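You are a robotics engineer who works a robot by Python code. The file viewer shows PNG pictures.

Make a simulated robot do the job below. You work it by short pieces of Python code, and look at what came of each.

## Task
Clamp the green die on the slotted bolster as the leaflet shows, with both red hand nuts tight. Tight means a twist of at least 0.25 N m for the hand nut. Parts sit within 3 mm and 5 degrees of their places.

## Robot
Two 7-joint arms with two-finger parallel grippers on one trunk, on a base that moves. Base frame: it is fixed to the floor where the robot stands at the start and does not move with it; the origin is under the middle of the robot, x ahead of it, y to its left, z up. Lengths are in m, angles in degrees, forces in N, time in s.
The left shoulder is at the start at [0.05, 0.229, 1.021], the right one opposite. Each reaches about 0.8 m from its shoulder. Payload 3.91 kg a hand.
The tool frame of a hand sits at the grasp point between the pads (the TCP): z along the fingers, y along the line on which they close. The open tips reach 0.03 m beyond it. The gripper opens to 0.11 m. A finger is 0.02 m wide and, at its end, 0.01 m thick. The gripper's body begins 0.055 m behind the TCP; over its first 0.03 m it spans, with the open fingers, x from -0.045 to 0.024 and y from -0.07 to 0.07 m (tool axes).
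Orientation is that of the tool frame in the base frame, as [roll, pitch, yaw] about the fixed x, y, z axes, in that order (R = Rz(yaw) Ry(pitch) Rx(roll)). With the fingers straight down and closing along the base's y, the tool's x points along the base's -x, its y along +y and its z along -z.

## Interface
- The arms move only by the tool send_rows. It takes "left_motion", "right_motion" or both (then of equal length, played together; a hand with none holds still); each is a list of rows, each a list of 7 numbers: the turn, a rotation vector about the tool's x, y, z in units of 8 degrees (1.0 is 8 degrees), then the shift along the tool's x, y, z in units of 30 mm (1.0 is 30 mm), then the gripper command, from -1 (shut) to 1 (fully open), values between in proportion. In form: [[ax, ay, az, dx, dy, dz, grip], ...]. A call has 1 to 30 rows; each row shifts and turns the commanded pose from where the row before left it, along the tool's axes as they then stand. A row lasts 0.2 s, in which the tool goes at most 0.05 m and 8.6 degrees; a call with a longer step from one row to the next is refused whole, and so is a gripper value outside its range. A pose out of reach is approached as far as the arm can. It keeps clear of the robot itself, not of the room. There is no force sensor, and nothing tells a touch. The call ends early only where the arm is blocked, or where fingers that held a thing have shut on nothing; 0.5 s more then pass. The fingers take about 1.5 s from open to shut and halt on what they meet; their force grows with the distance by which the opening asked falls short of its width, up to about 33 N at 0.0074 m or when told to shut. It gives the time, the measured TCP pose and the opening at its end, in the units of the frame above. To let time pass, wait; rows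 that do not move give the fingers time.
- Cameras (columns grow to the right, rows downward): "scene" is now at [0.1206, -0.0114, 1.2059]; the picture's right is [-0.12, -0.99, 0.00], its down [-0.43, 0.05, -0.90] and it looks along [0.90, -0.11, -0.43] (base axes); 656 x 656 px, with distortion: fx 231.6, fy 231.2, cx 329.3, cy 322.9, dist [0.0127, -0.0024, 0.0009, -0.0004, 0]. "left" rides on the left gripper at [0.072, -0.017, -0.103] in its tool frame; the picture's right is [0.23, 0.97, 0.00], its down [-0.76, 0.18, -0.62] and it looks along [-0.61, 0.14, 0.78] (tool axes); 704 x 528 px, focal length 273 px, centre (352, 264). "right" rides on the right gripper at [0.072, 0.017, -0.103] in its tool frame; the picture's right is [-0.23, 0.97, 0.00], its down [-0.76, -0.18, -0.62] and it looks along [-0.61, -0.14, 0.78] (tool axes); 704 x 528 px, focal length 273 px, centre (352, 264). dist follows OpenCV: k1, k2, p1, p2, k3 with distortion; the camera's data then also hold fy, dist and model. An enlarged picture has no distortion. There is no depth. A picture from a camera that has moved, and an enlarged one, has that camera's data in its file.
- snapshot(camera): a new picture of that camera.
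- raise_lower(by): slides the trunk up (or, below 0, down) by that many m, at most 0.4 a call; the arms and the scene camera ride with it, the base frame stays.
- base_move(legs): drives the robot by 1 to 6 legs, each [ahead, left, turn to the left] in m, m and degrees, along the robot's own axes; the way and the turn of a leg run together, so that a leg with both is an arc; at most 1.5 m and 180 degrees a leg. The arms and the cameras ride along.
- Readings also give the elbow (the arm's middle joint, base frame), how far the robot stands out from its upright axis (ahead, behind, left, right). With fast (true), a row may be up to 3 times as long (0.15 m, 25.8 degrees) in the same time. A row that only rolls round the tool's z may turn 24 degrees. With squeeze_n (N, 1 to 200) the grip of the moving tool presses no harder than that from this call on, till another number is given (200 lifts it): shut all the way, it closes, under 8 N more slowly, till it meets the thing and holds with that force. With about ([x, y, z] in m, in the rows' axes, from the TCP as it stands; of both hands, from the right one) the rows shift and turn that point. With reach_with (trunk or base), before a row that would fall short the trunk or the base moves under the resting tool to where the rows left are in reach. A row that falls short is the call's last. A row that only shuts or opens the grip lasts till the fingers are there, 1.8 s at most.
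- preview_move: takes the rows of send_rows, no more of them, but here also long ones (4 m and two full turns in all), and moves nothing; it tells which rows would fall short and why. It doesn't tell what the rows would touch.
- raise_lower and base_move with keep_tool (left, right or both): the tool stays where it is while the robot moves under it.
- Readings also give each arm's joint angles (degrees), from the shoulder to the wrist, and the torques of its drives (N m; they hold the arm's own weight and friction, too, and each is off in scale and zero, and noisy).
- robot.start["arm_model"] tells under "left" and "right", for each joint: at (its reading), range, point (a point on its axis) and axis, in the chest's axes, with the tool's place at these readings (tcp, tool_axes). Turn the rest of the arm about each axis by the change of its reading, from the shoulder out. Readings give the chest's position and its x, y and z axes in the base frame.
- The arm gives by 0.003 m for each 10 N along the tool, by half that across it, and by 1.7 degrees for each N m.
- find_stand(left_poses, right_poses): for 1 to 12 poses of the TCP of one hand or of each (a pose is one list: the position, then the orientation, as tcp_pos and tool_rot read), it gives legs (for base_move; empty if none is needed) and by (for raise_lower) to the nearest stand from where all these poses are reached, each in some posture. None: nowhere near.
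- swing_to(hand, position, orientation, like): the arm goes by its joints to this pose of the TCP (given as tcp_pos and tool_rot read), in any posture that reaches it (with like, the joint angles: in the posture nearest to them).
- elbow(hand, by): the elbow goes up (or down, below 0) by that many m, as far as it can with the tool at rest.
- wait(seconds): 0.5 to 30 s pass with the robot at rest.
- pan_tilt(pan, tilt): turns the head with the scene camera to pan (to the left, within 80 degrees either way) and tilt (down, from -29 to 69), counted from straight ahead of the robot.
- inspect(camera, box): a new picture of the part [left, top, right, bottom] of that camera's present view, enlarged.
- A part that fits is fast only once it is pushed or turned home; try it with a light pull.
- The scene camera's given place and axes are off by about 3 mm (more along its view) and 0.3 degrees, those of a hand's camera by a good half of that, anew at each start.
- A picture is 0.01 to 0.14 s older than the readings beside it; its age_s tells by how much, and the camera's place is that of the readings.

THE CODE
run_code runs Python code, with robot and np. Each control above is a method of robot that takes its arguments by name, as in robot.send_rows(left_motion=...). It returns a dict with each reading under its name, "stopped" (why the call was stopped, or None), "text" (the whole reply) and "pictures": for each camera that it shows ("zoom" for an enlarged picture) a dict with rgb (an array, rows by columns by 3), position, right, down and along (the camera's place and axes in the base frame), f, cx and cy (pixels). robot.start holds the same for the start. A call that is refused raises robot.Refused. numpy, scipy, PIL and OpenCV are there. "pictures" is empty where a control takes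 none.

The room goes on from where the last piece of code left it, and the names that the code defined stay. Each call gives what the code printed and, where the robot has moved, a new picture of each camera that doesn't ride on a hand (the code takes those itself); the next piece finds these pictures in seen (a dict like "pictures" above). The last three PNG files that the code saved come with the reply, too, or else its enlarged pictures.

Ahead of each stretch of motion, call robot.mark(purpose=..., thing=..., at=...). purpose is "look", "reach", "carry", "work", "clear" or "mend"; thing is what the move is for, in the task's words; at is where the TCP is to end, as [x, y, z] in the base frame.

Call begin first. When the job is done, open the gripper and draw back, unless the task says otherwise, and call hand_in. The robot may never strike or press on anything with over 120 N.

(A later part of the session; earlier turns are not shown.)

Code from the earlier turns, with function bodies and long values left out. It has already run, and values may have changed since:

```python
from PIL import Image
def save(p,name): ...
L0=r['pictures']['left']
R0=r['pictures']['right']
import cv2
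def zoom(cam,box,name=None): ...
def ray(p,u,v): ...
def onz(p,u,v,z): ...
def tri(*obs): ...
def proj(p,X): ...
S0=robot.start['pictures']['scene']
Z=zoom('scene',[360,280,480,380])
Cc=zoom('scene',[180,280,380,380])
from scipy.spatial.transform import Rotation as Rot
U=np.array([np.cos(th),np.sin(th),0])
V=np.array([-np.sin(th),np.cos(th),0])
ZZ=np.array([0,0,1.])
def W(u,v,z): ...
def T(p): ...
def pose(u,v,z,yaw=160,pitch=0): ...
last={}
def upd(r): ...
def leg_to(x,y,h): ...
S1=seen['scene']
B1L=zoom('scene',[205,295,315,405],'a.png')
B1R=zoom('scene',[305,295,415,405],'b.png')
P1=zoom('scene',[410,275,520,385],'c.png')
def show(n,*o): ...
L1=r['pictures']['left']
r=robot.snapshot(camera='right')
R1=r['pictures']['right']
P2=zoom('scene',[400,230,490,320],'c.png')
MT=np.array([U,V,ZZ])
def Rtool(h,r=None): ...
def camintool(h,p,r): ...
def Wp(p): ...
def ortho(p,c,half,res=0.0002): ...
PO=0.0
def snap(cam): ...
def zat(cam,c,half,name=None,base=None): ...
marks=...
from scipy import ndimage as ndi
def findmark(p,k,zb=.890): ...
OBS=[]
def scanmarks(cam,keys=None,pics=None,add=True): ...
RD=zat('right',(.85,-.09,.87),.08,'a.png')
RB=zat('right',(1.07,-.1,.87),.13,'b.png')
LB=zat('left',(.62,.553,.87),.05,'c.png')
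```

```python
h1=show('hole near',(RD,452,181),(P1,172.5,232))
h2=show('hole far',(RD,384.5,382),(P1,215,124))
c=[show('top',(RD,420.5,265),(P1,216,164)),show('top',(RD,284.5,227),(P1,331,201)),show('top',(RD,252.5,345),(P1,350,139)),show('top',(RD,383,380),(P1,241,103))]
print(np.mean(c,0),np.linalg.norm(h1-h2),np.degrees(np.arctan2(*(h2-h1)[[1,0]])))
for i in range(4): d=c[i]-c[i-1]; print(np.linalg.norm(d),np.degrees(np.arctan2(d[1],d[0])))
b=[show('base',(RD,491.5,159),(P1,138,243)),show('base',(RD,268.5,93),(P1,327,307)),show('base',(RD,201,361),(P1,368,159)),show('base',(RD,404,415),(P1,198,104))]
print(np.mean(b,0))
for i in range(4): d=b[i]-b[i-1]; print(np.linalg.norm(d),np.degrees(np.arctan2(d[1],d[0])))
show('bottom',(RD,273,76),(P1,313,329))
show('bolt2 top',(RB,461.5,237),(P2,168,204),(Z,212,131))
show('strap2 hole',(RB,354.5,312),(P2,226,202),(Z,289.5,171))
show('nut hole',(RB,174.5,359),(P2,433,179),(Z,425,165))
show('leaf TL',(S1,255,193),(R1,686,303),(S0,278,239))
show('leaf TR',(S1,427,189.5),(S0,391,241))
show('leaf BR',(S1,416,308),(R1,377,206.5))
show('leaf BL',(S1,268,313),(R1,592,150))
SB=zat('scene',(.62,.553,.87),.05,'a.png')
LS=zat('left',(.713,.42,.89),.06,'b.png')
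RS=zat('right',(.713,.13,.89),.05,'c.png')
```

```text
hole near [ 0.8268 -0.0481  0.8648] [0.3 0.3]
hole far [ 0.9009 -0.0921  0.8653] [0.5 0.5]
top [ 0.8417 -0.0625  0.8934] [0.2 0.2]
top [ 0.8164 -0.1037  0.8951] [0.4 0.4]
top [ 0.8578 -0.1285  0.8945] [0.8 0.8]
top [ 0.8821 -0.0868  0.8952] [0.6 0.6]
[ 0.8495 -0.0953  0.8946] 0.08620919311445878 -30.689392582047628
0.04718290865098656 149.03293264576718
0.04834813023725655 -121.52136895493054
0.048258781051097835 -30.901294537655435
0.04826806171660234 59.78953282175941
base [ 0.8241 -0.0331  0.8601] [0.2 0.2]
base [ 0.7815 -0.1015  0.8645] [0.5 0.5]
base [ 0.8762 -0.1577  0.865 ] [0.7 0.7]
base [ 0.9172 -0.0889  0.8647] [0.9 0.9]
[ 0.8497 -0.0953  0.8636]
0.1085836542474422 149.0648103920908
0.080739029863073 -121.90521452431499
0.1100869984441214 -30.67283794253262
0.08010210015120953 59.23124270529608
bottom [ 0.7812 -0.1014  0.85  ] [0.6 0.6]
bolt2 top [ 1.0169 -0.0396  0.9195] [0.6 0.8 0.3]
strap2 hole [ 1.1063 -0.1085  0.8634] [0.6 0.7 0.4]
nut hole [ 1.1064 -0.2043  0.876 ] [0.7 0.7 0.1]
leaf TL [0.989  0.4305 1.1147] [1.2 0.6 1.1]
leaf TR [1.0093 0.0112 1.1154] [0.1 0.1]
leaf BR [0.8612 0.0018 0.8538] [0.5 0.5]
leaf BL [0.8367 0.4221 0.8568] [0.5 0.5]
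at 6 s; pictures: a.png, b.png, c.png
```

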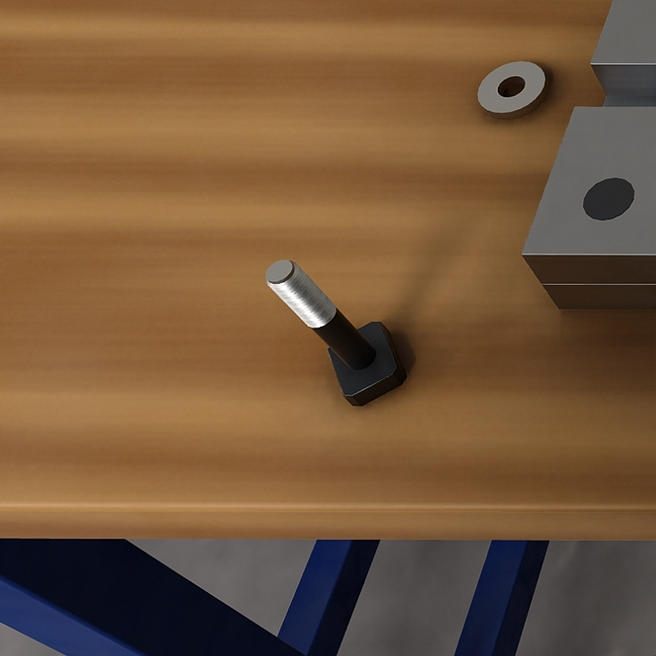

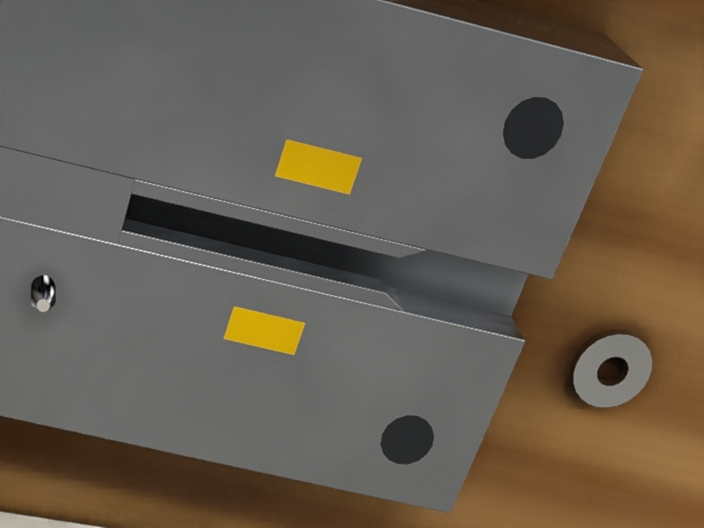

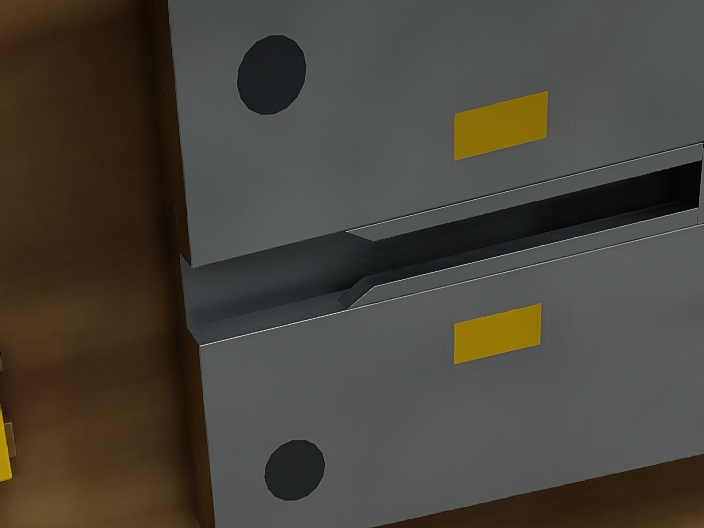

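```python
def oz(p,u,v,z): return T(onz(p,u,v,z))
zb=.8905
for n,q in dict(mouthF=(192,267),mouthB=(200,345),tapF=(344,231),tapB=(348,308),lipF=(374,240),lipB=(376,285),endF=(702,160),endB=(698,207)).items(): print('R',n,oz(RS,*q,zb))
for n,q in dict(mouthF=(552,277),mouthB=(524,340),tapF=(426,250),tapB=(404,311),lipF=(401,257),lipB=(388,293),endF=(131,194),endB=(122,231),cF=(642,70),cB=(451,511)).items(): print('L',n,oz(LS,*q,zb))
show('floor R back corner',(RS,188,328),(B1R,551,291))
for z in(.87,.868,.866): print(z,oz(RS,188,328,z),oz(LS,512,316,z),oz(B1L,171,286,z))
show('bolt1 top',(LB,405,282.5),(SB,280.5,271.5))
show('washer',(LS,613,371),(SB,511,86.5))
show('pin top',(LS,43,305),(B1L,547,194))
show('head',(LB,301,280),(SB,383,321))
show('thread start',(LB,364,257),(SB,320,315))
def oimg(p,c,half,name=None,res=None,grid=.005):
    res=res or half*2/700
    im,uu,vv=ortho(p,c,half,res); im=im.copy(); n=im.shape[0]
    for g in np.arange(np.ceil((c[0]-half)/grid),(c[0]+half)/grid):
        y=int(round((c[0]-g*grid)/res+(n-1)/2)); cv2.line(im,(0,y),(8,y),(255,255,255),1)
        if g%2==0: cv2.putText(im,'%.3f'%(g*grid),(10,y+4),0,.4,(255,255,255))
    for g in np.arange(np.ceil((c[1]-half)/grid),(c[1]+half)/grid):
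        x=int(round((c[1]-g*grid)/res+(n-1)/2)); cv2.line(im,(x,0),(x,8),(255,255,255),1)
        if g%2==0: cv2.putText(im,'%.3f'%(g*grid),(x-18,22),0,.4,(255,255,255))
    if name: Image.fromarray(im).save(name)
    return im
oimg(LB,(.6165,.5505,.859),.025,'a.png'); oimg(RB,(1.017,-.0396,.859),.025,'b.png')
# leaflet from above: homography from four dark spots
src=np.float32([[132.5,286],[546,271],[536,393],[129,408.5]]); dst=np.float32([[.052,.174],[.052,-.174],[-.052,-.174],[-.052,.174]])
Hh=cv2.getPerspectiveTransform(src,dst)
for n,q in dict(nutL=(247.5,343.5),nutR=(425.5,337),tipL=(292,342),tipR=(381,339),heelL=(184,345),heelR=(489,334),pinL=(287.5,308),pinR=(389.5,304),yL1=(188,308),yL2=(216,307),blkL=(187,323),blkL2=(214,322),die=(336.5,340)).items(): print(n,cv2.perspectiveTransform(np.float32([[q]]),Hh)[0,0])
RY=zat('right',(.715,-.02,.87),.05,'c.png')
```

```text
R mouthF [0.7028 0.0848 0.8905]
R mouthB [0.7238 0.0851 0.8905]
R tapF [0.7032 0.1268 0.8905]
R tapB [0.7234 0.1271 0.8905]
R lipF [0.7074 0.1349 0.8905]
R lipB [0.7192 0.1351 0.8905]
R endF [0.7077 0.2221 0.8905]
R endB [0.7193 0.222  0.8905]
L mouthF [0.7015 0.4818 0.8905]
L mouthB [0.7229 0.4816 0.8905]
L tapF [0.7025 0.4398 0.8905]
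L tapB [0.7226 0.4402 0.8905]
L lipF [0.7064 0.4329 0.8905]
L lipB [0.7182 0.4331 0.8905]
L endF [0.7068 0.3452 0.8905]
L endB [0.7184 0.3454 0.8905]
L cF [0.6382 0.4819 0.8905]
L cB [0.7864 0.4819 0.8905]
floor R back corner [0.7242 0.085  0.8661] [0.8 0.8]
0.87 [0.7238 0.085  0.87  ] [0.7228 0.4823 0.87  ] [0.7227 0.4824 0.87  ]
0.868 [0.7244 0.0853 0.868 ] [0.7235 0.4831 0.868 ] [0.7242 0.4834 0.868 ]
0.866 [0.7249 0.0856 0.866 ] [0.7241 0.4838 0.866 ] [0.7257 0.4844 0.866 ]
bolt1 top [0.6136 0.5417 0.922 ] [0.3 0.3]
washer [0.737  0.5295 0.8583] [0.5 0.5]
pin top [0.7405 0.3262 0.9072] [0.9 0.9]
head [0.6284 0.5418 0.8608] [1. 1.]
thread start [0.6138 0.5423 0.8928] [0.4 0.4]
nutL [-0.0001  0.0754]
nutR [-0.0002 -0.0756]
tipL [-0.0002  0.0377]
tipR [-0.0005 -0.0378]
heelL [0.0006 0.1291]
heelR [ 0.0004 -0.1297]
pinL [0.0288 0.0429]
pinR [ 0.029  -0.0432]
yL1 [0.0318 0.1268]
yL2 [0.0318 0.1033]
blkL [0.0192 0.1272]
blkL2 [0.0192 0.1045]
die [ 0.0001 -0.    ]
at 6 s; pictures: a.png, b.png, c.png
```

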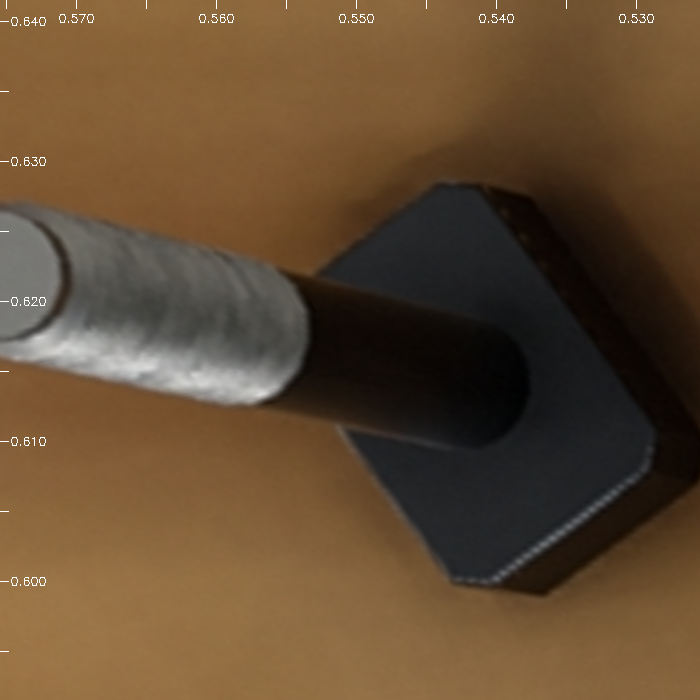

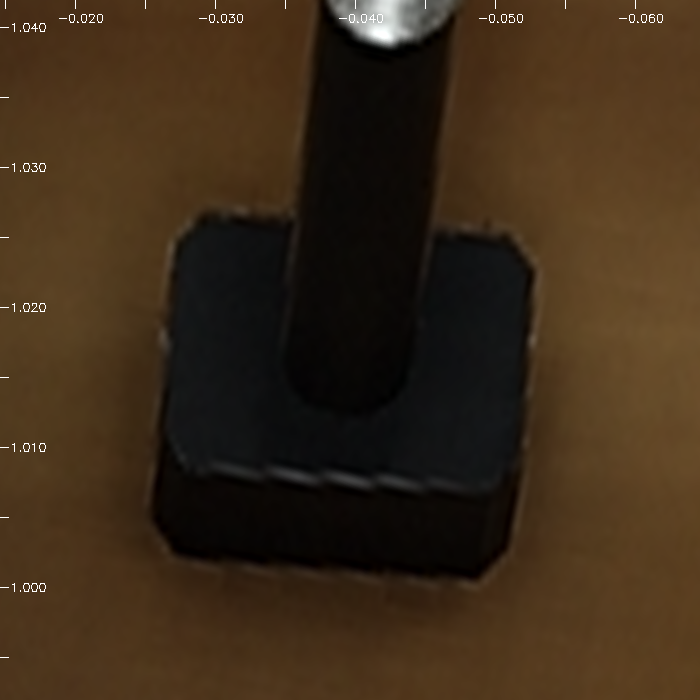

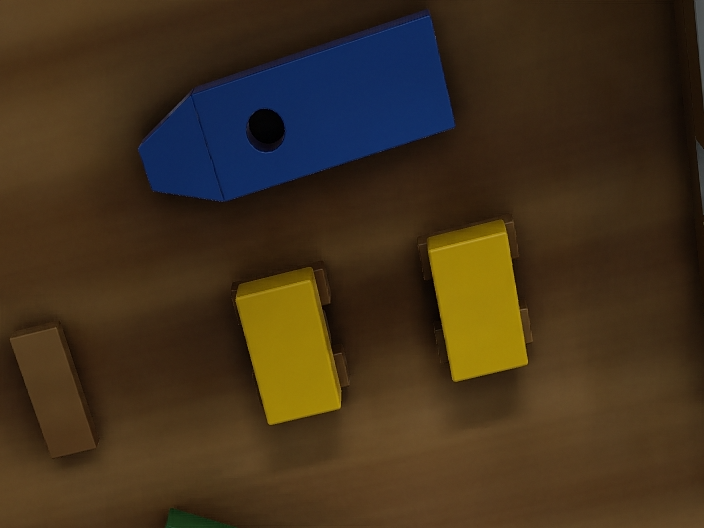

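```python
from scipy.spatial.transform import Slerp
def mount(h):
    s=1 if h=='right' else -1; a=np.radians(13.06)*s; b=np.radians(38.56)
    rad=np.array([np.cos(a),np.sin(a),0]); right=np.array([-np.sin(a),np.cos(a),0]); along=-np.sin(b)*rad+np.cos(b)*ZZ
    return np.array([.072,.017*s,-.103]),np.array([right,np.cross(along,right),along]).T
def Rpsi(psi,tilt=0,tdir=0):
    a=np.radians(psi); R=np.array([[-np.cos(a),-np.sin(a),0],[-np.sin(a),np.cos(a),0],[0,0,-1]]).T
    if tilt:
        d=np.radians(tdir); R=Rot.from_rotvec(np.radians(tilt)*np.array([np.sin(d),-np.cos(d),0])).as_matrix()@R
    return R
def tool_of(p,h):
    t,Rm=mount(h); Rc=Rot.from_matrix(np.array([p['right'],p['down'],p['along']]).T).as_matrix()
    R=Rc@Rm.T; return MT@(p['position']-R@t), MT@R
CAL=[]
def cur(h):
    P,R=tool_of(snap(h),h); return P,R
def psi_of(R): return np.degrees(np.arctan2(-R[0,1],R[1,1]))
def rep(h):
    P,R=cur(h); Pr=T(last[h+'_tcp_pos']); Rr=MT@Rtool(h)
    CAL.append((h,R.T@(Pr-P),Rot.from_matrix(R.T@Rr).as_rotvec()))
    print(h,'P',P,'psi %.2f'%psi_of(R),'z',R[:,2],'| read',Pr,'%.1f'%psi_of(Rr),'gap',last[h+'_finger_gap'],'\n   q',last[h+'_joint angles'],'tq',last[h+'_joint torques'],'elb',T(last[h+'_elbow']))
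    return P,R
GR={'left':.11,'right':.11}
def gcmd(o): return float(np.clip(o/.055-1,-1,1))
def wp(p,psi=None,g=None,v=.045,r=.03,R=None,w=8.2): return dict(p=np.array(p,float),psi=psi,g=g,v=v,r=r,R=R,w=w)
def dense(h,wps,start=None):
    P,R=start or cur(h); g=GR[h]; Ps=[P];Rs=[R];Gs=[g];rv=[];dur=[]
    for w in wps:
        R1=w['R'] if w['R'] is not None else (Rs[-1] if w['psi'] is None else Rpsi(w['psi']))
        d=Rot.from_matrix(R1@Rs[-1].T).as_rotvec(); rv.append(d)
        dur.append(max(np.linalg.norm(w['p']-Ps[-1])/w['v'],np.degrees(np.linalg.norm(d))/w['w'],.3))
        Ps.append(w['p']);Rs.append(R1);Gs.append(Gs[-1] if w['g'] is None else w['g'])
    tk=np.r_[0,np.cumsum(dur)]
    def lin(t):
        i=min(np.searchsorted(tk,t,'right')-1,len(dur)-1); f=(t-tk[i])/dur[i]
        return Ps[i]+f*(Ps[i+1]-Ps[i]),Rot.from_rotvec(rv[i]*f).as_matrix()@Rs[i],Gs[i]+f*(Gs[i+1]-Gs[i])
    def at(t):
        p,R,g=lin(t)
        for i in range(1,len(dur)):
            r=wps[i-1]['r']
            if r<=0: continue
            l0=np.linalg.norm(Ps[i]-Ps[i-1])+1e-9; l1=np.linalg.norm(Ps[i+1]-Ps[i])+1e-9
            a=dur[i-1]*min(r/l0,.5); b=dur[i]*min(r/l1,.5)
            if tk[i]-a<t<tk[i]+b:
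                s=.5*(t-tk[i]+a)/a if t<tk[i] else .5+.5*(t-tk[i])/b
                p=(1-s)**2*lin(tk[i]-a)[0]+2*s*(1-s)*Ps[i]+s*s*lin(tk[i]+b)[0]
        return p,R,g
    return at,tk[-1],(Ps[0],Rs[0])
def mkrows(at,D,st,n):
    w=np.ones(n)
    if n>=3: w[0]=w[-1]=.5
    ts=np.cumsum(w)/w.sum()*D; P,R=st; rows=[]
    for t in ts:
        p,R1,g=at(min(t,D)); rows.append([*map(float,np.degrees(Rot.from_matrix(R.T@R1).as_rotvec())/8),*map(float,R.T@(p-P)/.03),gcmd(g)]); P,R=p,R1
    return rows
def plan(left=None,right=None):
    ds={h:dense(h,w) for h,w in(('left',left),('right',right)) if w}
    n=max(int(np.ceil(d[1]))+1 for d in ds.values())
    return {h+'_motion':mkrows(*d,n) for h,d in ds.items()}
def send(m,**kw):
    n=len(next(iter(m.values()))); k=int(np.ceil(n/30)); c=int(np.ceil(n/k))
    for i in range(0,n,c):
        r=upd(robot.send_rows(**{a:b[i:i+c] for a,b in m.items()},**kw))
        for a,b in m.items(): GR[a[:-7]]=(b[i:i+c][-1][6]+1)*.055
        if r['stopped']: print('STOPPED',r['stopped']); break
    return r
def go(left=None,right=None,**kw):
    r=send(plan(left,right),**kw)
    for h,w in(('left',left),('right',right)):
        if w: rep(h)
    return r
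def prev(left=None,right=None):
    m=plan(left,right); print('rows',len(next(iter(m.values())))); print(robot.preview_move(**{a:b[:30] for a,b in m.items()})['text'])
def grip(h,o,**kw):
    r=send({h+'_motion':[[0,0,0,0,0,0,gcmd(o)]]},**kw); print(h,'gap',r[h+'_finger_gap']); return r
def mark(purpose,thing,p): robot.mark(purpose=purpose,thing=thing,at=[float(x) for x in Wp(p)])
rep('left');rep('right')
prev(left=[wp((.6136,.542,1.0),35.5,g=.04)],right=[wp((.8497,-.0953,.99),-31,g=.075)])
```

```text
left P [0.6244 0.2988 1.2983] psi 0.05 z [-0.0009 -0.0009 -1.    ] | read [0.6245 0.3003 1.2987] 0.1 gap 0.1099 
   q [125.8, 18.4, -74.9, 86.2, -54.3, 115.2, -99.2] tq [11.04, 1.14, 4.11, -2.62, 0.1, -0.03, 0.03] elb [0.5647 0.5599 1.3516]
right P [ 0.6557 -0.006   1.2965] psi -0.03 z [-0.0023 -0.0007 -1.    ] | read [ 0.6556 -0.0074  1.2954] -0.0 gap 0.11 
   q [-16.1, 141.6, 44.0, 90.8, -39.4, 101.9, -145.6] tq [7.29, 5.19, 5.47, -6.16, 0.1, 0.22, 0.06] elb [ 0.4055 -0.1609  1.4131]
rows 10
every row is in reach
at 6 s; pictures: scene
```

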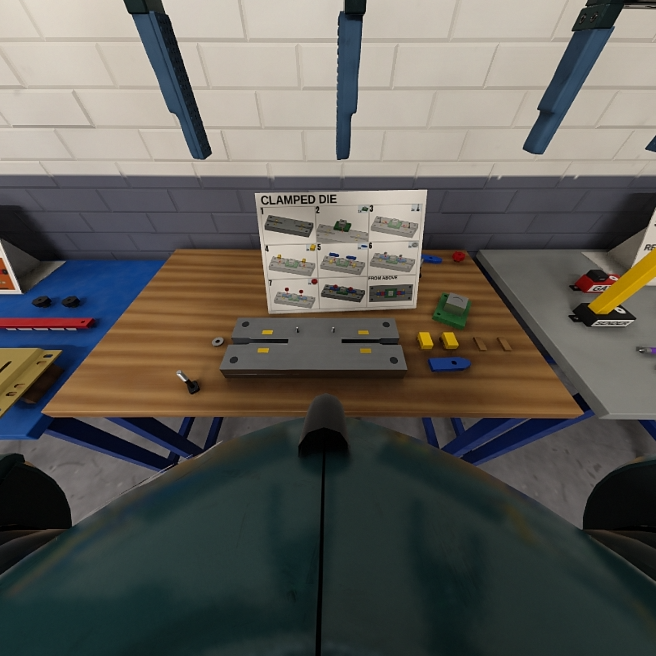

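```python
prev(right=[wp((.8497,-.0953,.99),-31,g=.075),wp((.8497,-.0953,.9),r=0),wp((.8497,-.0953,.99)),wp((.713,.2843,.99),-90),wp((.713,.2843,.94))])
zoom('scene',[0,230,200,430],'a.png');zoom('scene',[456,230,656,430],'b.png');zoom('scene',[150,230,280,360],'c.png');
```

```text
rows 24
right hand would fall short: row 10, 11, 18, 19, 20, 21, 22, 23, 24 (row 10: joint 1, 2 at its end (1 is at the shoulder); short by 0.006 m and 0.0 degrees; another posture of the arm reaches the last pose; with reach_with the robot looks for a place from which the rows are in reach)
at 6 s; pictures: scene, a.png, b.png, c.png
```

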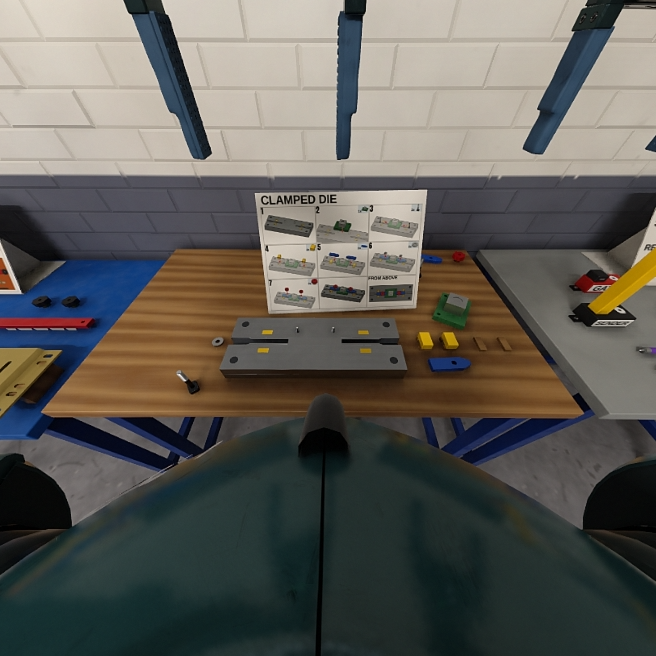

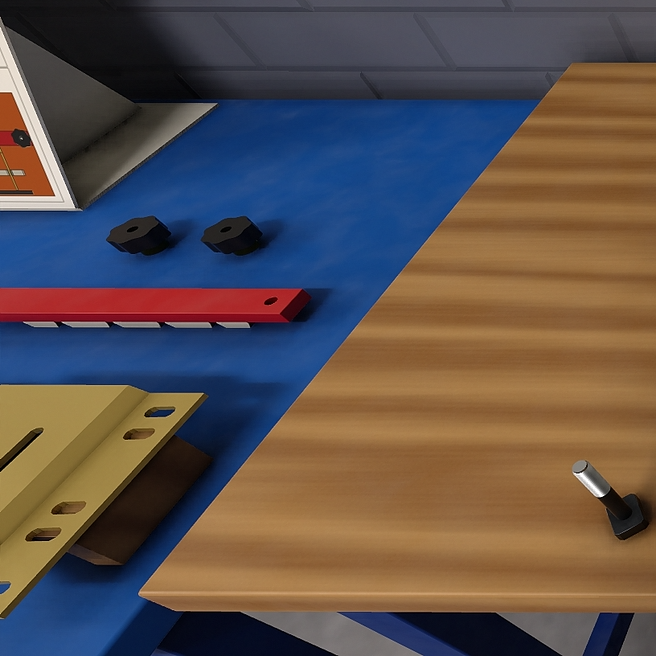

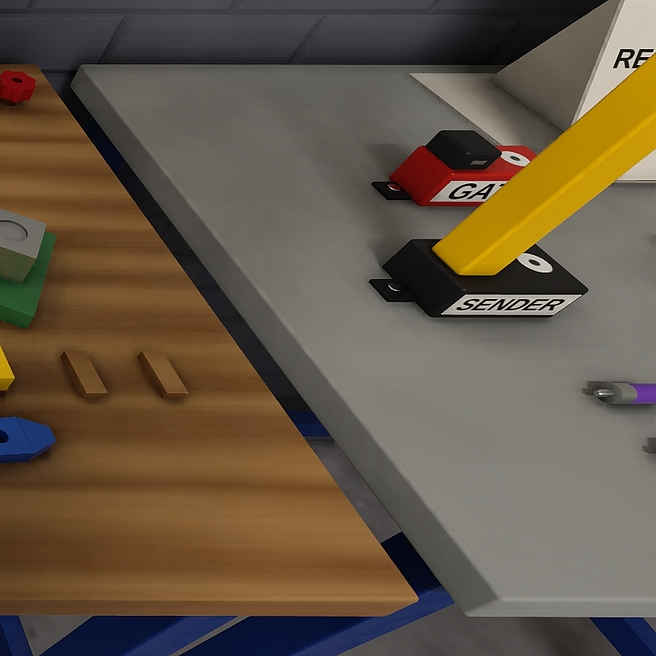

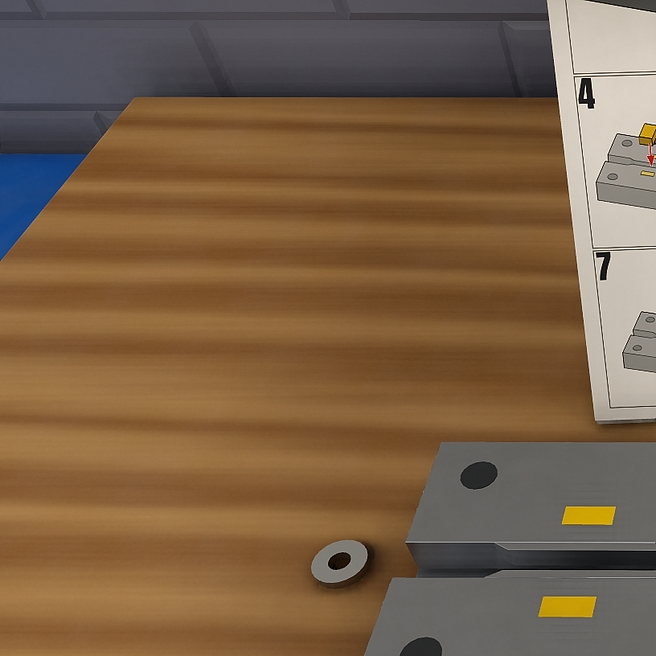

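```python
AM=robot.start['arm_model']
from scipy.optimize import least_squares
def rodr(a,t):
    K=np.array([[0,-a[2],a[1]],[a[2],0,-a[0]],[-a[1],a[0],0]]); return np.eye(3)+np.sin(t)*K+(1-np.cos(t))*K@K
def fkc(h,q):
    m=AM[h]; R=np.eye(3); t=np.zeros(3); pts=[];ax=[]
    for i in range(7):
        p=np.array(m['point'][i]); a=np.array(m['axis'][i]); a=a/np.linalg.norm(a)
        pts.append(R@p+t); ax.append(R@a); Ri=rodr(a,np.radians(q[i]-m['at'][i])); t=t+R@(p-Ri@p); R=R@Ri
    return R@np.array(m['tcp'])+t,R@np.array(m['tool_axes']).T,np.array(pts),np.array(ax)
def chest():
    return T(last['chest position']),MT@np.array(last['chest axes']).T
def chest_at(u,v,hd,z): return np.array([u,v,z]),rodr([0,0,1],np.radians(hd))
def fk(h,q,ch=None):
    c,Rc=ch or chest(); p,R,pts,ax=fkc(h,q); return c+Rc@p,Rc@R,c+pts@Rc.T,ax@Rc.T
for h in('left','right'): print(fk(h,last[h+'_joint angles'])[0],cur(h)[0])
def ik(h,P,R,q0,ch=None,wq=1e-5,q7free=False):
    lo,hi=np.array(AM[h]['range']).T.astype(float); q0=np.array(q0,float)
    if q7free: lo[6]=-720;hi[6]=720
    def f(q):
        p,Rq,_,_=fk(h,q,ch); return np.r_[p-P,.2*Rot.from_matrix(Rq@R.T).as_rotvec(),wq*(q-q0)*[1,1,1,.1,.1,.1,.01]]
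    s=least_squares(f,np.clip(q0,lo+.1,hi-.1),bounds=(lo,hi)); return s.x,np.linalg.norm(s.fun[:6])
rng=np.random.default_rng(0)
lo,hi=np.array(AM['right']['range']).T
for i in range(40):
    q,e=ik('right',np.array([.8497,-.0953,.99]),Rpsi(-31),rng.uniform(lo,hi),wq=1e-6)
    if e<5e-4: print(np.round(q),fk('right',q)[2][3])
```

```text
[0.6253 0.2985 1.299 ] [0.6244 0.2988 1.2983]
[ 0.6562 -0.0068  1.2953] [ 0.6557 -0.006   1.2965]
[ 118.   33. -147.   65.  132.  -68.   43.] [ 0.5697 -0.137   1.2814]
[ 118.   -5.  147.   65. -145.  -63.    0.] [0.6077 0.0355 1.3014]
[ 103.  -17.  113.   65. -110.  -79.  -12.] [0.6217 0.0936 1.2327]
[  63.   32.  -31.   65. -133.  115. -138.] [ 0.5741 -0.1329  1.0657]
[  65.   34.  -36.   65. -128.  113. -136.] [ 0.5719 -0.1425  1.0752]
[  93.   44.  -95.   65.  -87.   89. -129.] [ 0.5615 -0.181   1.1841]
[  71.   39.  -50.   65.   64. -107.   48.] [ 0.5673 -0.1611  1.1003]
[  81.   43.  -71.   65. -102.   98. -129.] [ 0.5631 -0.177   1.1397]
[  63.   32.  -31.   65.   47. -115.   42.] [ 0.5741 -0.1329  1.0657]
[ 71. -12.  50.  65. 125. 111. 172.] [0.6191 0.0705 1.0813]
[  63.   32.  -31.   65.   47. -115.   42.] [ 0.5741 -0.1329  1.0657]
[  63.   32.  -31.   65.   47. -115.   42.] [ 0.5741 -0.1329  1.0657]
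[ 116.   35. -142.   65.  127.  -70.   44.] [ 0.5681 -0.1449  1.273 ]
[ 71. -12.  50.  65. 125. 111. 172.] [0.6192 0.071  1.0819]
[  63.   32.  -31.   65.   47. -115.   42.] [ 0.5741 -0.1329  1.0657]
[111. -13. 129.  65.  55.  71. 172.] [0.6166 0.0732 1.2678]
[111. -12. 129.  65.  55.  71. 172.] [0.6165 0.0727 1.2683]
[-64. 145.  39.  65. 126. -70.  45.] [ 0.5677 -0.147   1.2706]
[  63.   32.  -31.   65. -133.  115. -138.] [ 0.5741 -0.1329  1.0657]
[-66. 143.  43.  65. 122. -72.  46.] [ 0.5664 -0.1531  1.2627]
[ 81.  43. -72.  65.  79. -98.  51.] [ 0.563  -0.1775  1.1418]
[  67.   -9.   42.   65.  -47. -115.   -5.] [0.616  0.0554 1.0657]
[ 71. -12.  50.  65. 125. 111. 172.] [0.6191 0.0706 1.0815]
[  63.   32.  -31.   65.   47. -115.   42.] [ 0.5741 -0.1329  1.0657]
[ 86.  44. -80.  65.  84. -95.  51.] [ 0.5621 -0.1802  1.1575]
[  77.   42.  -63.   65.   73. -102.   50.] [ 0.5643 -0.1726  1.125 ]
[  84.   44.  -78.   65.  -97.   96. -129.] [ 0.5624 -0.1795  1.1525]
[111. -12. 129.  65.  55.  71. 172.] [0.6165 0.0725 1.2686]
at 6 s; pictures: none, as the robot has not moved
```

```python
show('post top',(R1,80,341),(S0,601,235))
q0=np.array(last['right_joint angles'])
for P in ([.8497,-.0953,1.0],[.75,-.07,1.15]):
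    q1,e=ik('right',np.array(P),Rpsi(-31),[108,40,-120,65,-70,80,-131]); print(q1,e)
    for s in np.linspace(0,1,9):
        p,R,pts,_=fk('right',q0+s*(q1-q0)); print(p,R[:,2],pts[3],pts[5])
```

```text
post top [ 0.8219 -0.4542  1.1572] [0. 0.]
[ 107.8737   41.1334 -120.2952   64.6514  -69.7948   79.7006 -130.8504] 3.095324689408998e-08
[ 0.6562 -0.0068  1.2953] [-0.0032 -0.0007 -1.    ] [ 0.4099 -0.1604  1.4092] [ 0.6569 -0.0067  1.4853]
[ 0.6489 -0.1382  1.2965] [ 0.1406  0.141  -0.98  ] [ 0.3468 -0.2146  1.3728] [ 0.6223 -0.165   1.4827]
[ 0.6325 -0.2388  1.2455] [ 0.2398  0.2886 -0.9269] [ 0.3098 -0.2559  1.3113] [ 0.5869 -0.2936  1.4216]
[ 0.6361 -0.2848  1.158 ] [ 0.2719  0.4339 -0.859 ] [ 0.3078 -0.2812  1.2406] [ 0.5845 -0.3672  1.3213]
[ 0.6685 -0.2717  1.067 ] [ 0.2265  0.5517 -0.8027] [ 0.3406 -0.2891  1.1795] [ 0.6255 -0.3766  1.2195]
[ 0.7172 -0.2163  0.9995] [ 0.1178  0.6003 -0.7911] [ 0.3985 -0.2797  1.1439] [ 0.6949 -0.3303  1.1498]
[ 0.7654 -0.1491  0.965 ] [-0.0036  0.5346 -0.8451] [ 0.4659 -0.2548  1.1427] [ 0.7661 -0.2507  1.1256]
[ 0.8079 -0.1023  0.9631] [-0.0615  0.3294 -0.9422] [ 0.5254 -0.217   1.1763] [ 0.8196 -0.1649  1.1422]
[ 0.8497 -0.0953  1.    ] [ 0.  0. -1.] [ 0.5622 -0.1698  1.2369] [ 0.8497 -0.0953  1.19  ]
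[ 125.651    53.1837 -110.088    88.3681  -69.5538   99.6485 -115.7658] 5.19008926459205e-07
[ 0.6562 -0.0068  1.2953] [-0.0032 -0.0007 -1.    ] [ 0.4099 -0.1604  1.4092] [ 0.6569 -0.0067  1.4853]
[ 0.6307 -0.1234  1.3061] [ 0.1186  0.089  -0.989 ] [ 0.3386 -0.2089  1.3799] [ 0.6082 -0.1403  1.494 ]
[ 0.602  -0.2079  1.2733] [ 0.1965  0.2214 -0.9552] [ 0.2939 -0.2477  1.3238] [ 0.5646 -0.25    1.4548]
[ 0.5969 -0.246   1.213 ] [ 0.2209  0.3707 -0.9021] [ 0.2853 -0.2745  1.2581] [ 0.5549 -0.3165  1.3844]
[ 0.6217 -0.2368  1.1536] [ 0.1811  0.4937 -0.8506] [ 0.312  -0.2877  1.2021] [ 0.5873 -0.3306  1.3153]
[ 0.6632 -0.1927  1.1166] [ 0.09    0.5421 -0.8355] [ 0.3636 -0.2873  1.1726] [ 0.6461 -0.2957  1.2753]
[ 0.7031 -0.1352  1.1067] [-0.0055  0.4783 -0.8782] [ 0.4231 -0.2739  1.1782] [ 0.7042 -0.2261  1.2736]
[ 0.732  -0.0881  1.1187] [-0.0451  0.2904 -0.9559] [ 0.4715 -0.2494  1.2182] [ 0.7406 -0.1433  1.3003]
[ 0.75 -0.07  1.15] [ 0.  0. -1.] [ 0.4933 -0.2158  1.2828] [ 0.75 -0.07  1.34]
at 6 s; pictures: none, as the robot has not moved
```

```python
def swing(h,P,R,like):
    r=upd(robot.swing_to(hand=h,position=[float(x) for x in Wp(P)],orientation=[float(x) for x in Rot.from_matrix(MT.T@R).as_euler('xyz',degrees=True)],like=[float(x) for x in like]))
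    if r['stopped']: print('STOPPED',r['stopped'])
    rep(h); return r
mark('reach','green die',(.8497,-.0953,.90))
swing('right',(.75,-.07,1.15),Rpsi(-31),q1)
prev(right=[wp((.8497,-.0953,.96),-31,g=.075),wp((.8497,-.0953,.9),r=0),wp((.8497,-.0953,.99)),wp((.713,.2843,.99),-90),wp((.713,.2843,.94))])
if last['right_joint angles'][0]>60:
    go(left=[wp((.6136,.542,1.0),35.5,g=.04)],right=[wp((.8497,-.0953,.96),-31,g=.075)])
    R2=snap('right');L2=snap('left');save(R2,'a.png');save(L2,'b.png')
```

```text
right P [ 0.7501 -0.0698  1.1506] psi -31.13 z [-0.001  -0.0004 -1.    ] | read [ 0.7506 -0.0706  1.1505] -31.0 gap 0.11 
   q [124.2, 53.2, -108.0, 87.8, -70.4, 100.7, -115.7] tq [9.91, -4.05, 7.74, -2.58, 0.11, 0.15, 0.04] elb [ 0.4938 -0.2157  1.276 ]
rows 20
every row is in reach
left P [0.6133 0.5396 0.9999] psi 35.65 z [ 0.0019 -0.0065 -1.    ] | read [0.6129 0.5413 1.0008] 35.5 gap 0.04 
   q [110.5, 74.4, -108.3, 129.6, -84.9, 87.3, -90.3] tq [7.73, -2.79, 4.59, -0.38, 0.06, 0.06, 0.06] elb [0.4219 0.7748 1.2   ]
right P [ 0.8502 -0.0951  0.9608] psi -31.01 z [-0.0035  0.0032 -1.    ] | read [ 0.8496 -0.0955  0.9575] -30.9 gap 0.0765 
   q [99.0, 42.2, -111.8, 63.7, -76.6, 79.1, -130.1] tq [13.51, -0.58, 6.64, -1.93, 0.02, 0.11, 0.12] elb [ 0.563  -0.1709  1.2012]
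at 14 s; pictures: scene, a.png, b.png
```

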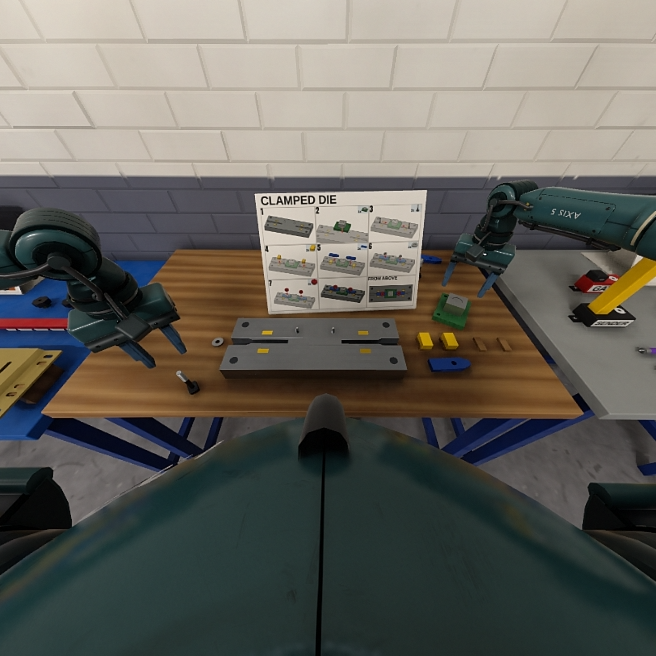

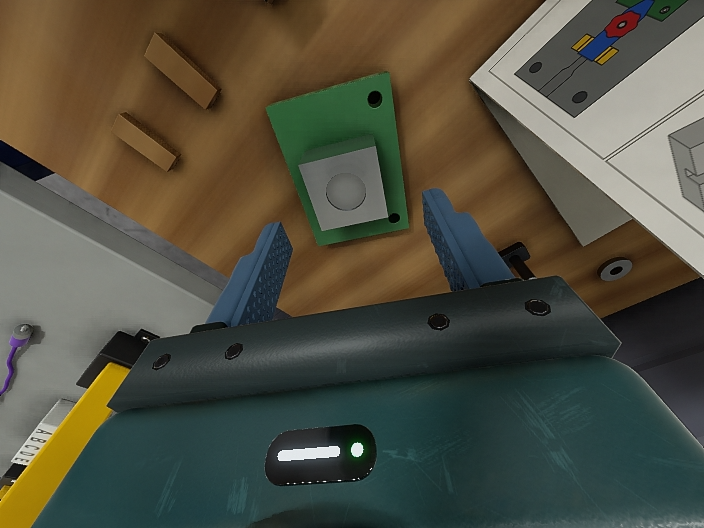

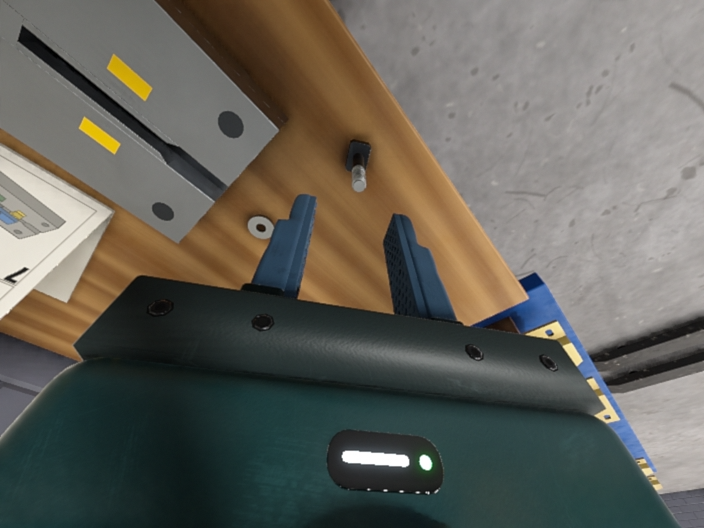

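```python
print('washer2',oz(R2,615,270,.857),'leaf base corner',oz(R2,583,246,.851),oz(R2,470,79,.852),oz(L2,68,303,.851),oz(L2,113,210,.852))
for h in('left','right'): print(fk(h,last[h+'_joint angles'])[0],fk(h,last[h+'_joint angles'])[1][:,2],cur(h)[0])
scanmarks('left',['dFL','dBL','yFL','yBL'])
RD2=zat('right',(.85,-.095,.87),.065,'a.png'); LB2=zat('left',(.6136,.542,.89),.03,'b.png'); RW=zoom('right',[480,180,704,348],'c.png')
print(chest())
```

```text
washer2 [1.1007 0.0234 0.857 ] leaf base corner [1.055  0.0114 0.851 ] [0.8616 0.0003 0.852 ] [1.0288 0.4334 0.851 ] [0.8345 0.4198 0.852 ]
[0.6145 0.5388 1.0002] [ 0.0045 -0.0058 -1.    ] [0.6133 0.5396 0.9999]
[ 0.8511 -0.096   0.9588] [-0.0024  0.0039 -1.    ] [ 0.8502 -0.0951  0.9608]
left dFL [0.6585 0.4589 0.89  ] 252
left dBL [0.7625 0.459  0.89  ] 255
left yFL [0.6841 0.4    0.89  ] 268
left yBL [0.7371 0.4    0.89  ] 269
(array([0.2752, 0.2485, 1.1707]), array([[ 1.    , -0.0013, -0.    ],
       [ 0.0013,  1.    ,  0.0001],
       [ 0.0001, -0.0001,  1.    ]]))
at 14 s; pictures: a.png, b.png, c.png
```

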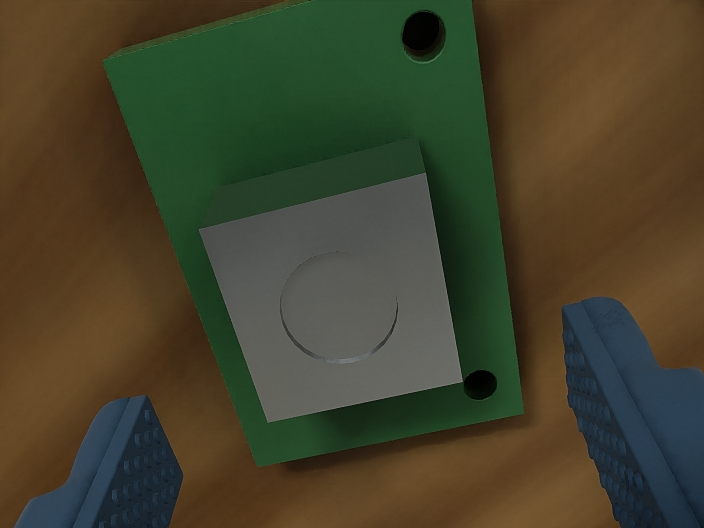

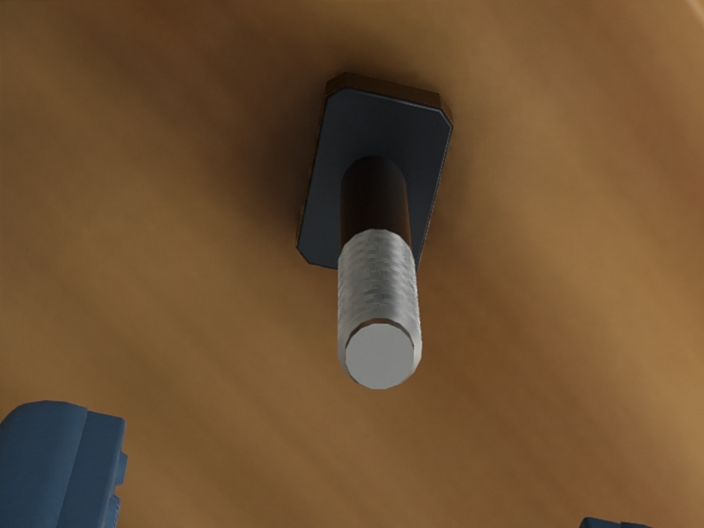

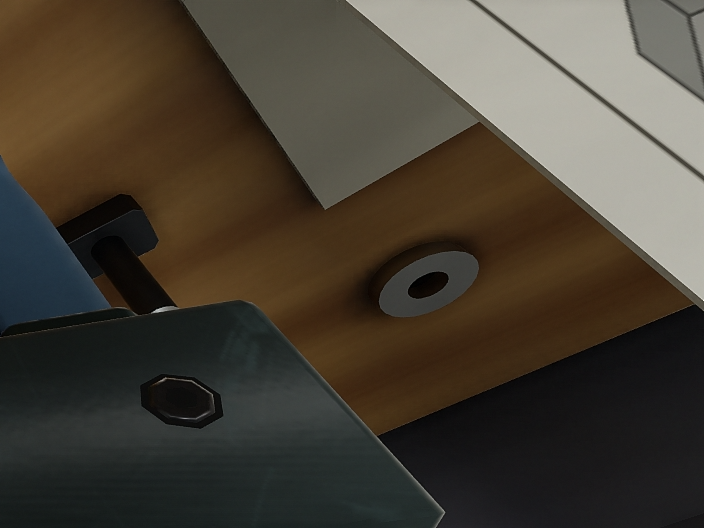

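```python
MOFF={'left':(np.zeros(3),np.zeros(3)),'right':(np.zeros(3),np.zeros(3))}
def intool(p,h):
    t,Rm=mount(h); t=t+MOFF[h][0]; Rm=Rot.from_rotvec(MOFF[h][1]).as_matrix()@Rm
    q=dict(p); q.update(position=t,right=Rm[:,0],down=Rm[:,1],along=Rm[:,2]); return q
def cur(h):
    P,R=tool_of(snap(h),h); Pr=T(last[h+'_tcp_pos']); Rr=MT@Rtool(h); Pf,Rf=fk(h,last[h+'_joint angles'])[:2]
    return .4*P+.4*Pr+.2*Pf, Rot.from_matrix([R,Rr,Rf]).mean([.4,.4,.2]).as_matrix()
def rep(h):
    P,R=cur(h); Pc,Rc=tool_of(snap(h),h); Pr=T(last[h+'_tcp_pos']); Rr=MT@Rtool(h); Pf,Rf=fk(h,last[h+'_joint angles'])[:2]
    CAL.append((h,Pc,Rc,Pr,Rr,Pf,Rf))
    print(h,'P',P,'psi %.2f'%psi_of(R),'z',R[:2,2],'gap',last[h+'_finger_gap'],'| dcam',np.round((Pc-P)*1e3,1),'dfk',np.round((Pf-P)*1e3,1),'\n   q',last[h+'_joint angles'],'tq',last[h+'_joint torques'],'elb',T(last[h+'_elbow']))
    return P,R
CAL=[]
def fix(p,h,PR=None):
    P,R=PR or p.get('PR') or cur(h); t=intool(p,h); q=dict(p); q['PR']=(P,R)
    q.update(position=Wp(P+R@t['position']),**{k:Wp(R@t[k]) for k in('right','down','along')}); return q
t=intool(RD2,'right')
for q in[(147,396),(183,475),(563,307),(129,398),(583,302)]: print('R tip',onz(t,*q,.03))
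RD2=fix(RD2,'right'); LB2=fix(LB2,'left')
c=np.array([oz(RD2,*q,.895) for q in[(199,229),(426,173),(462,382),(268,422)]]); print(c,c.mean(0))
for i in range(4): d=c[i]-c[i-1]; print(np.linalg.norm(d),np.degrees(np.arctan2(d[1],d[0])))
print(oz(RD2,423.5,36,.865),oz(RD2,480,384.5,.865))
print('bolt top',oz(LB2,380,355,.92),'base',oz(LB2,373,183,.859))
a=oz(LB2,326,98,.859);b=oz(LB2,297,247,.859); print(np.degrees(np.arctan2(*(b-a)[[1,0]])))
a=oz(LB2,453,126,.859);b=oz(LB2,417,268,.859); print(np.degrees(np.arctan2(*(b-a)[[1,0]])))
LF=zoom('left',[270,160,440,288],'a.png'); RF=zoom('right',[240,150,470,322],'b.png')
SL=zat('scene',(.6136,.542,.96),.08,'c.png')
```

```text
R tip [ 0.0068 -0.0389  0.03  ]
R tip [-0.0121 -0.0388  0.03  ]
R tip [0.0069 0.0391 0.03  ]
R tip [ 0.0071 -0.0423  0.03  ]
R tip [0.0071 0.0426 0.03  ]
[[ 0.8148 -0.1062  0.895 ]
 [ 0.8391 -0.0651  0.895 ]
 [ 0.8803 -0.0896  0.895 ]
 [ 0.8559 -0.1305  0.895 ]] [ 0.8475 -0.0978  0.895 ]
0.047819431095434344 149.43656729350954
0.047754767886326016 59.33039458575046
0.047889323910435114 -30.766984417267683
0.04758481495120936 -120.75377734893755
[ 0.8252 -0.051   0.865 ] [ 0.8992 -0.0946  0.865 ]
bolt top [0.6116 0.5445 0.92  ] base [0.6112 0.5437 0.859 ]
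36.75930980093326
36.13613803941131
at 14 s; pictures: a.png, b.png, c.png
```

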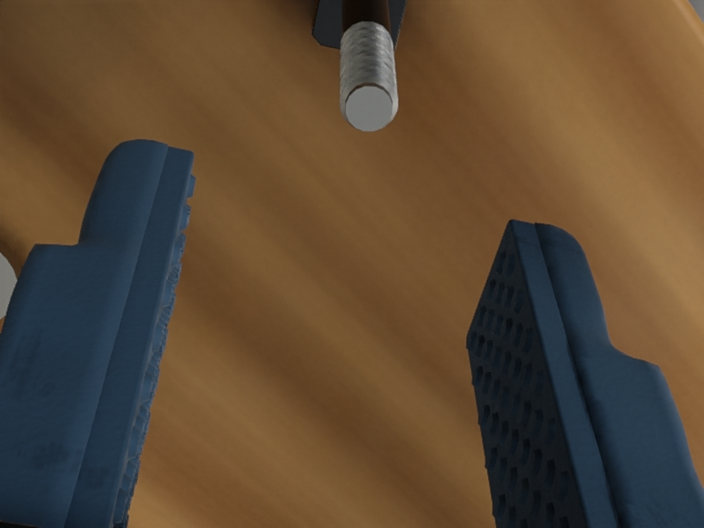

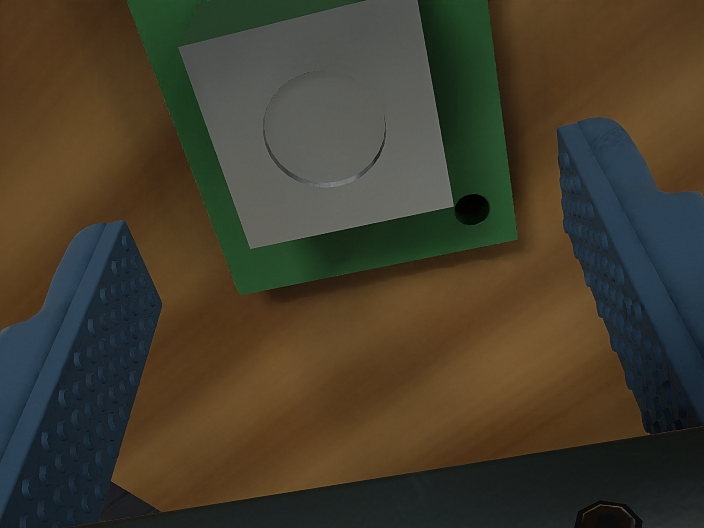

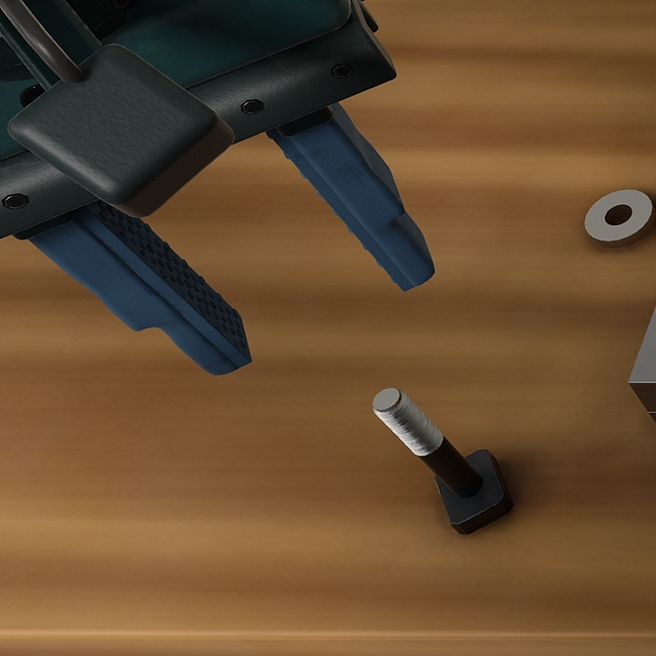

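```python
t=intool(LF,'left')
for q in[(193,152),(511,220),(467,339)]: print('L tip',onz(t,*q,.03))
LFf=fix(LF,'left'); P,R=LFf['PR']
for a,b in[((193,152),(404,292)),((511,220),(252,362)),((467,339),(243,319))]:
    X=show('tip',(LFf,*a),(SL,*b)); print(R.T@(X-P))
X=show('bolt',(LFf,369,107),(SL,387,400));print(R.T@(X-P))
rep('left');rep('right')
SR=zat('scene',(.85,-.095,.92),.07,'a.png')
```

```text
L tip [ 0.0082 -0.0212  0.03  ]
L tip [0.0081 0.021  0.03  ]
L tip [-0.0112  0.0209  0.03  ]
tip [0.6201 0.5175 0.9706] [1. 1.]
[ 0.0077 -0.0221  0.0299]
tip [0.5947 0.5499 0.973 ] [1.2 1.2]
[0.0094 0.019  0.0273]
tip [0.6114 0.5628 0.9697] [1.2 1.2]
[-0.0116  0.0198  0.0305]
bolt [0.6122 0.5434 0.9208] [1.1 1.1]
[-0.0011  0.004   0.0795]
left P [0.6134 0.5401 1.0003] psi 35.57 z [ 0.0022 -0.0068] gap 0.04 | dcam [-0.1 -0.5 -0.4] dfk [ 1.1 -1.3 -0.1] 
   q [110.5, 74.4, -108.3, 129.6, -84.9, 87.3, -90.3] tq [7.73, -2.79, 4.59, -0.38, 0.06, 0.06, 0.06] elb [0.4219 0.7748 1.2   ]
right P [ 0.8502 -0.0954  0.9591] psi -30.95 z [-0.0033  0.0037] gap 0.0765 | dcam [0.1 0.4 1.7] dfk [ 0.9 -0.6 -0.3] 
   q [99.0, 42.2, -111.8, 63.7, -76.6, 79.1, -130.1] tq [13.51, -0.58, 6.64, -1.93, 0.02, 0.11, 0.12] elb [ 0.563  -0.1709  1.2012]
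at 14 s; pictures: a.png
```

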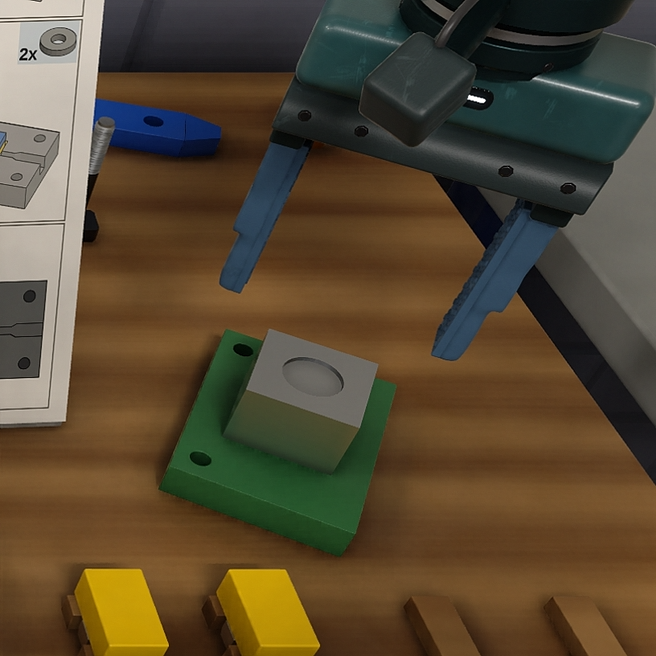

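```python
mark('reach','green die',(.848,-.097,.90))
go(left=[wp((.6115,.5438,.922),36.4,g=.028,v=.03)],right=[wp((.848,-.097,.901),-30.7,g=.068,v=.03)])
RD3=fix(zoom('right',[150,50,570,365],'a.png'),'right'); LB3=fix(zoom('left',[270,150,450,285],'b.png'),'left')
```

```text
left P [0.6106 0.5437 0.9208] psi 36.51 z [-0.0006  0.0065] gap 0.0268 | dcam [-0.5 -0.4 -0.1] dfk [ 1.8  0.8 -0.3] 
   q [103.3, 73.2, -117.6, 128.7, -96.6, 76.4, -88.2] tq [7.72, -1.67, 4.63, 0.51, 0.03, 0.06, 0.05] elb [0.4286 0.7735 1.1845]
right P [ 0.8483 -0.0967  0.9008] psi -30.70 z [ 0.0022 -0.0024] gap 0.0696 | dcam [-0.2 -0.4  1.1] dfk [ 0.7  0.1 -0.6] 
   q [94.1, 41.3, -114.8, 62.8, -76.9, 71.9, -130.6] tq [13.8, -0.82, 6.99, -2.56, 0.13, 0.27, 0.09] elb [ 0.5698 -0.1684  1.1807]
at 15 s; pictures: scene, a.png, b.png
```

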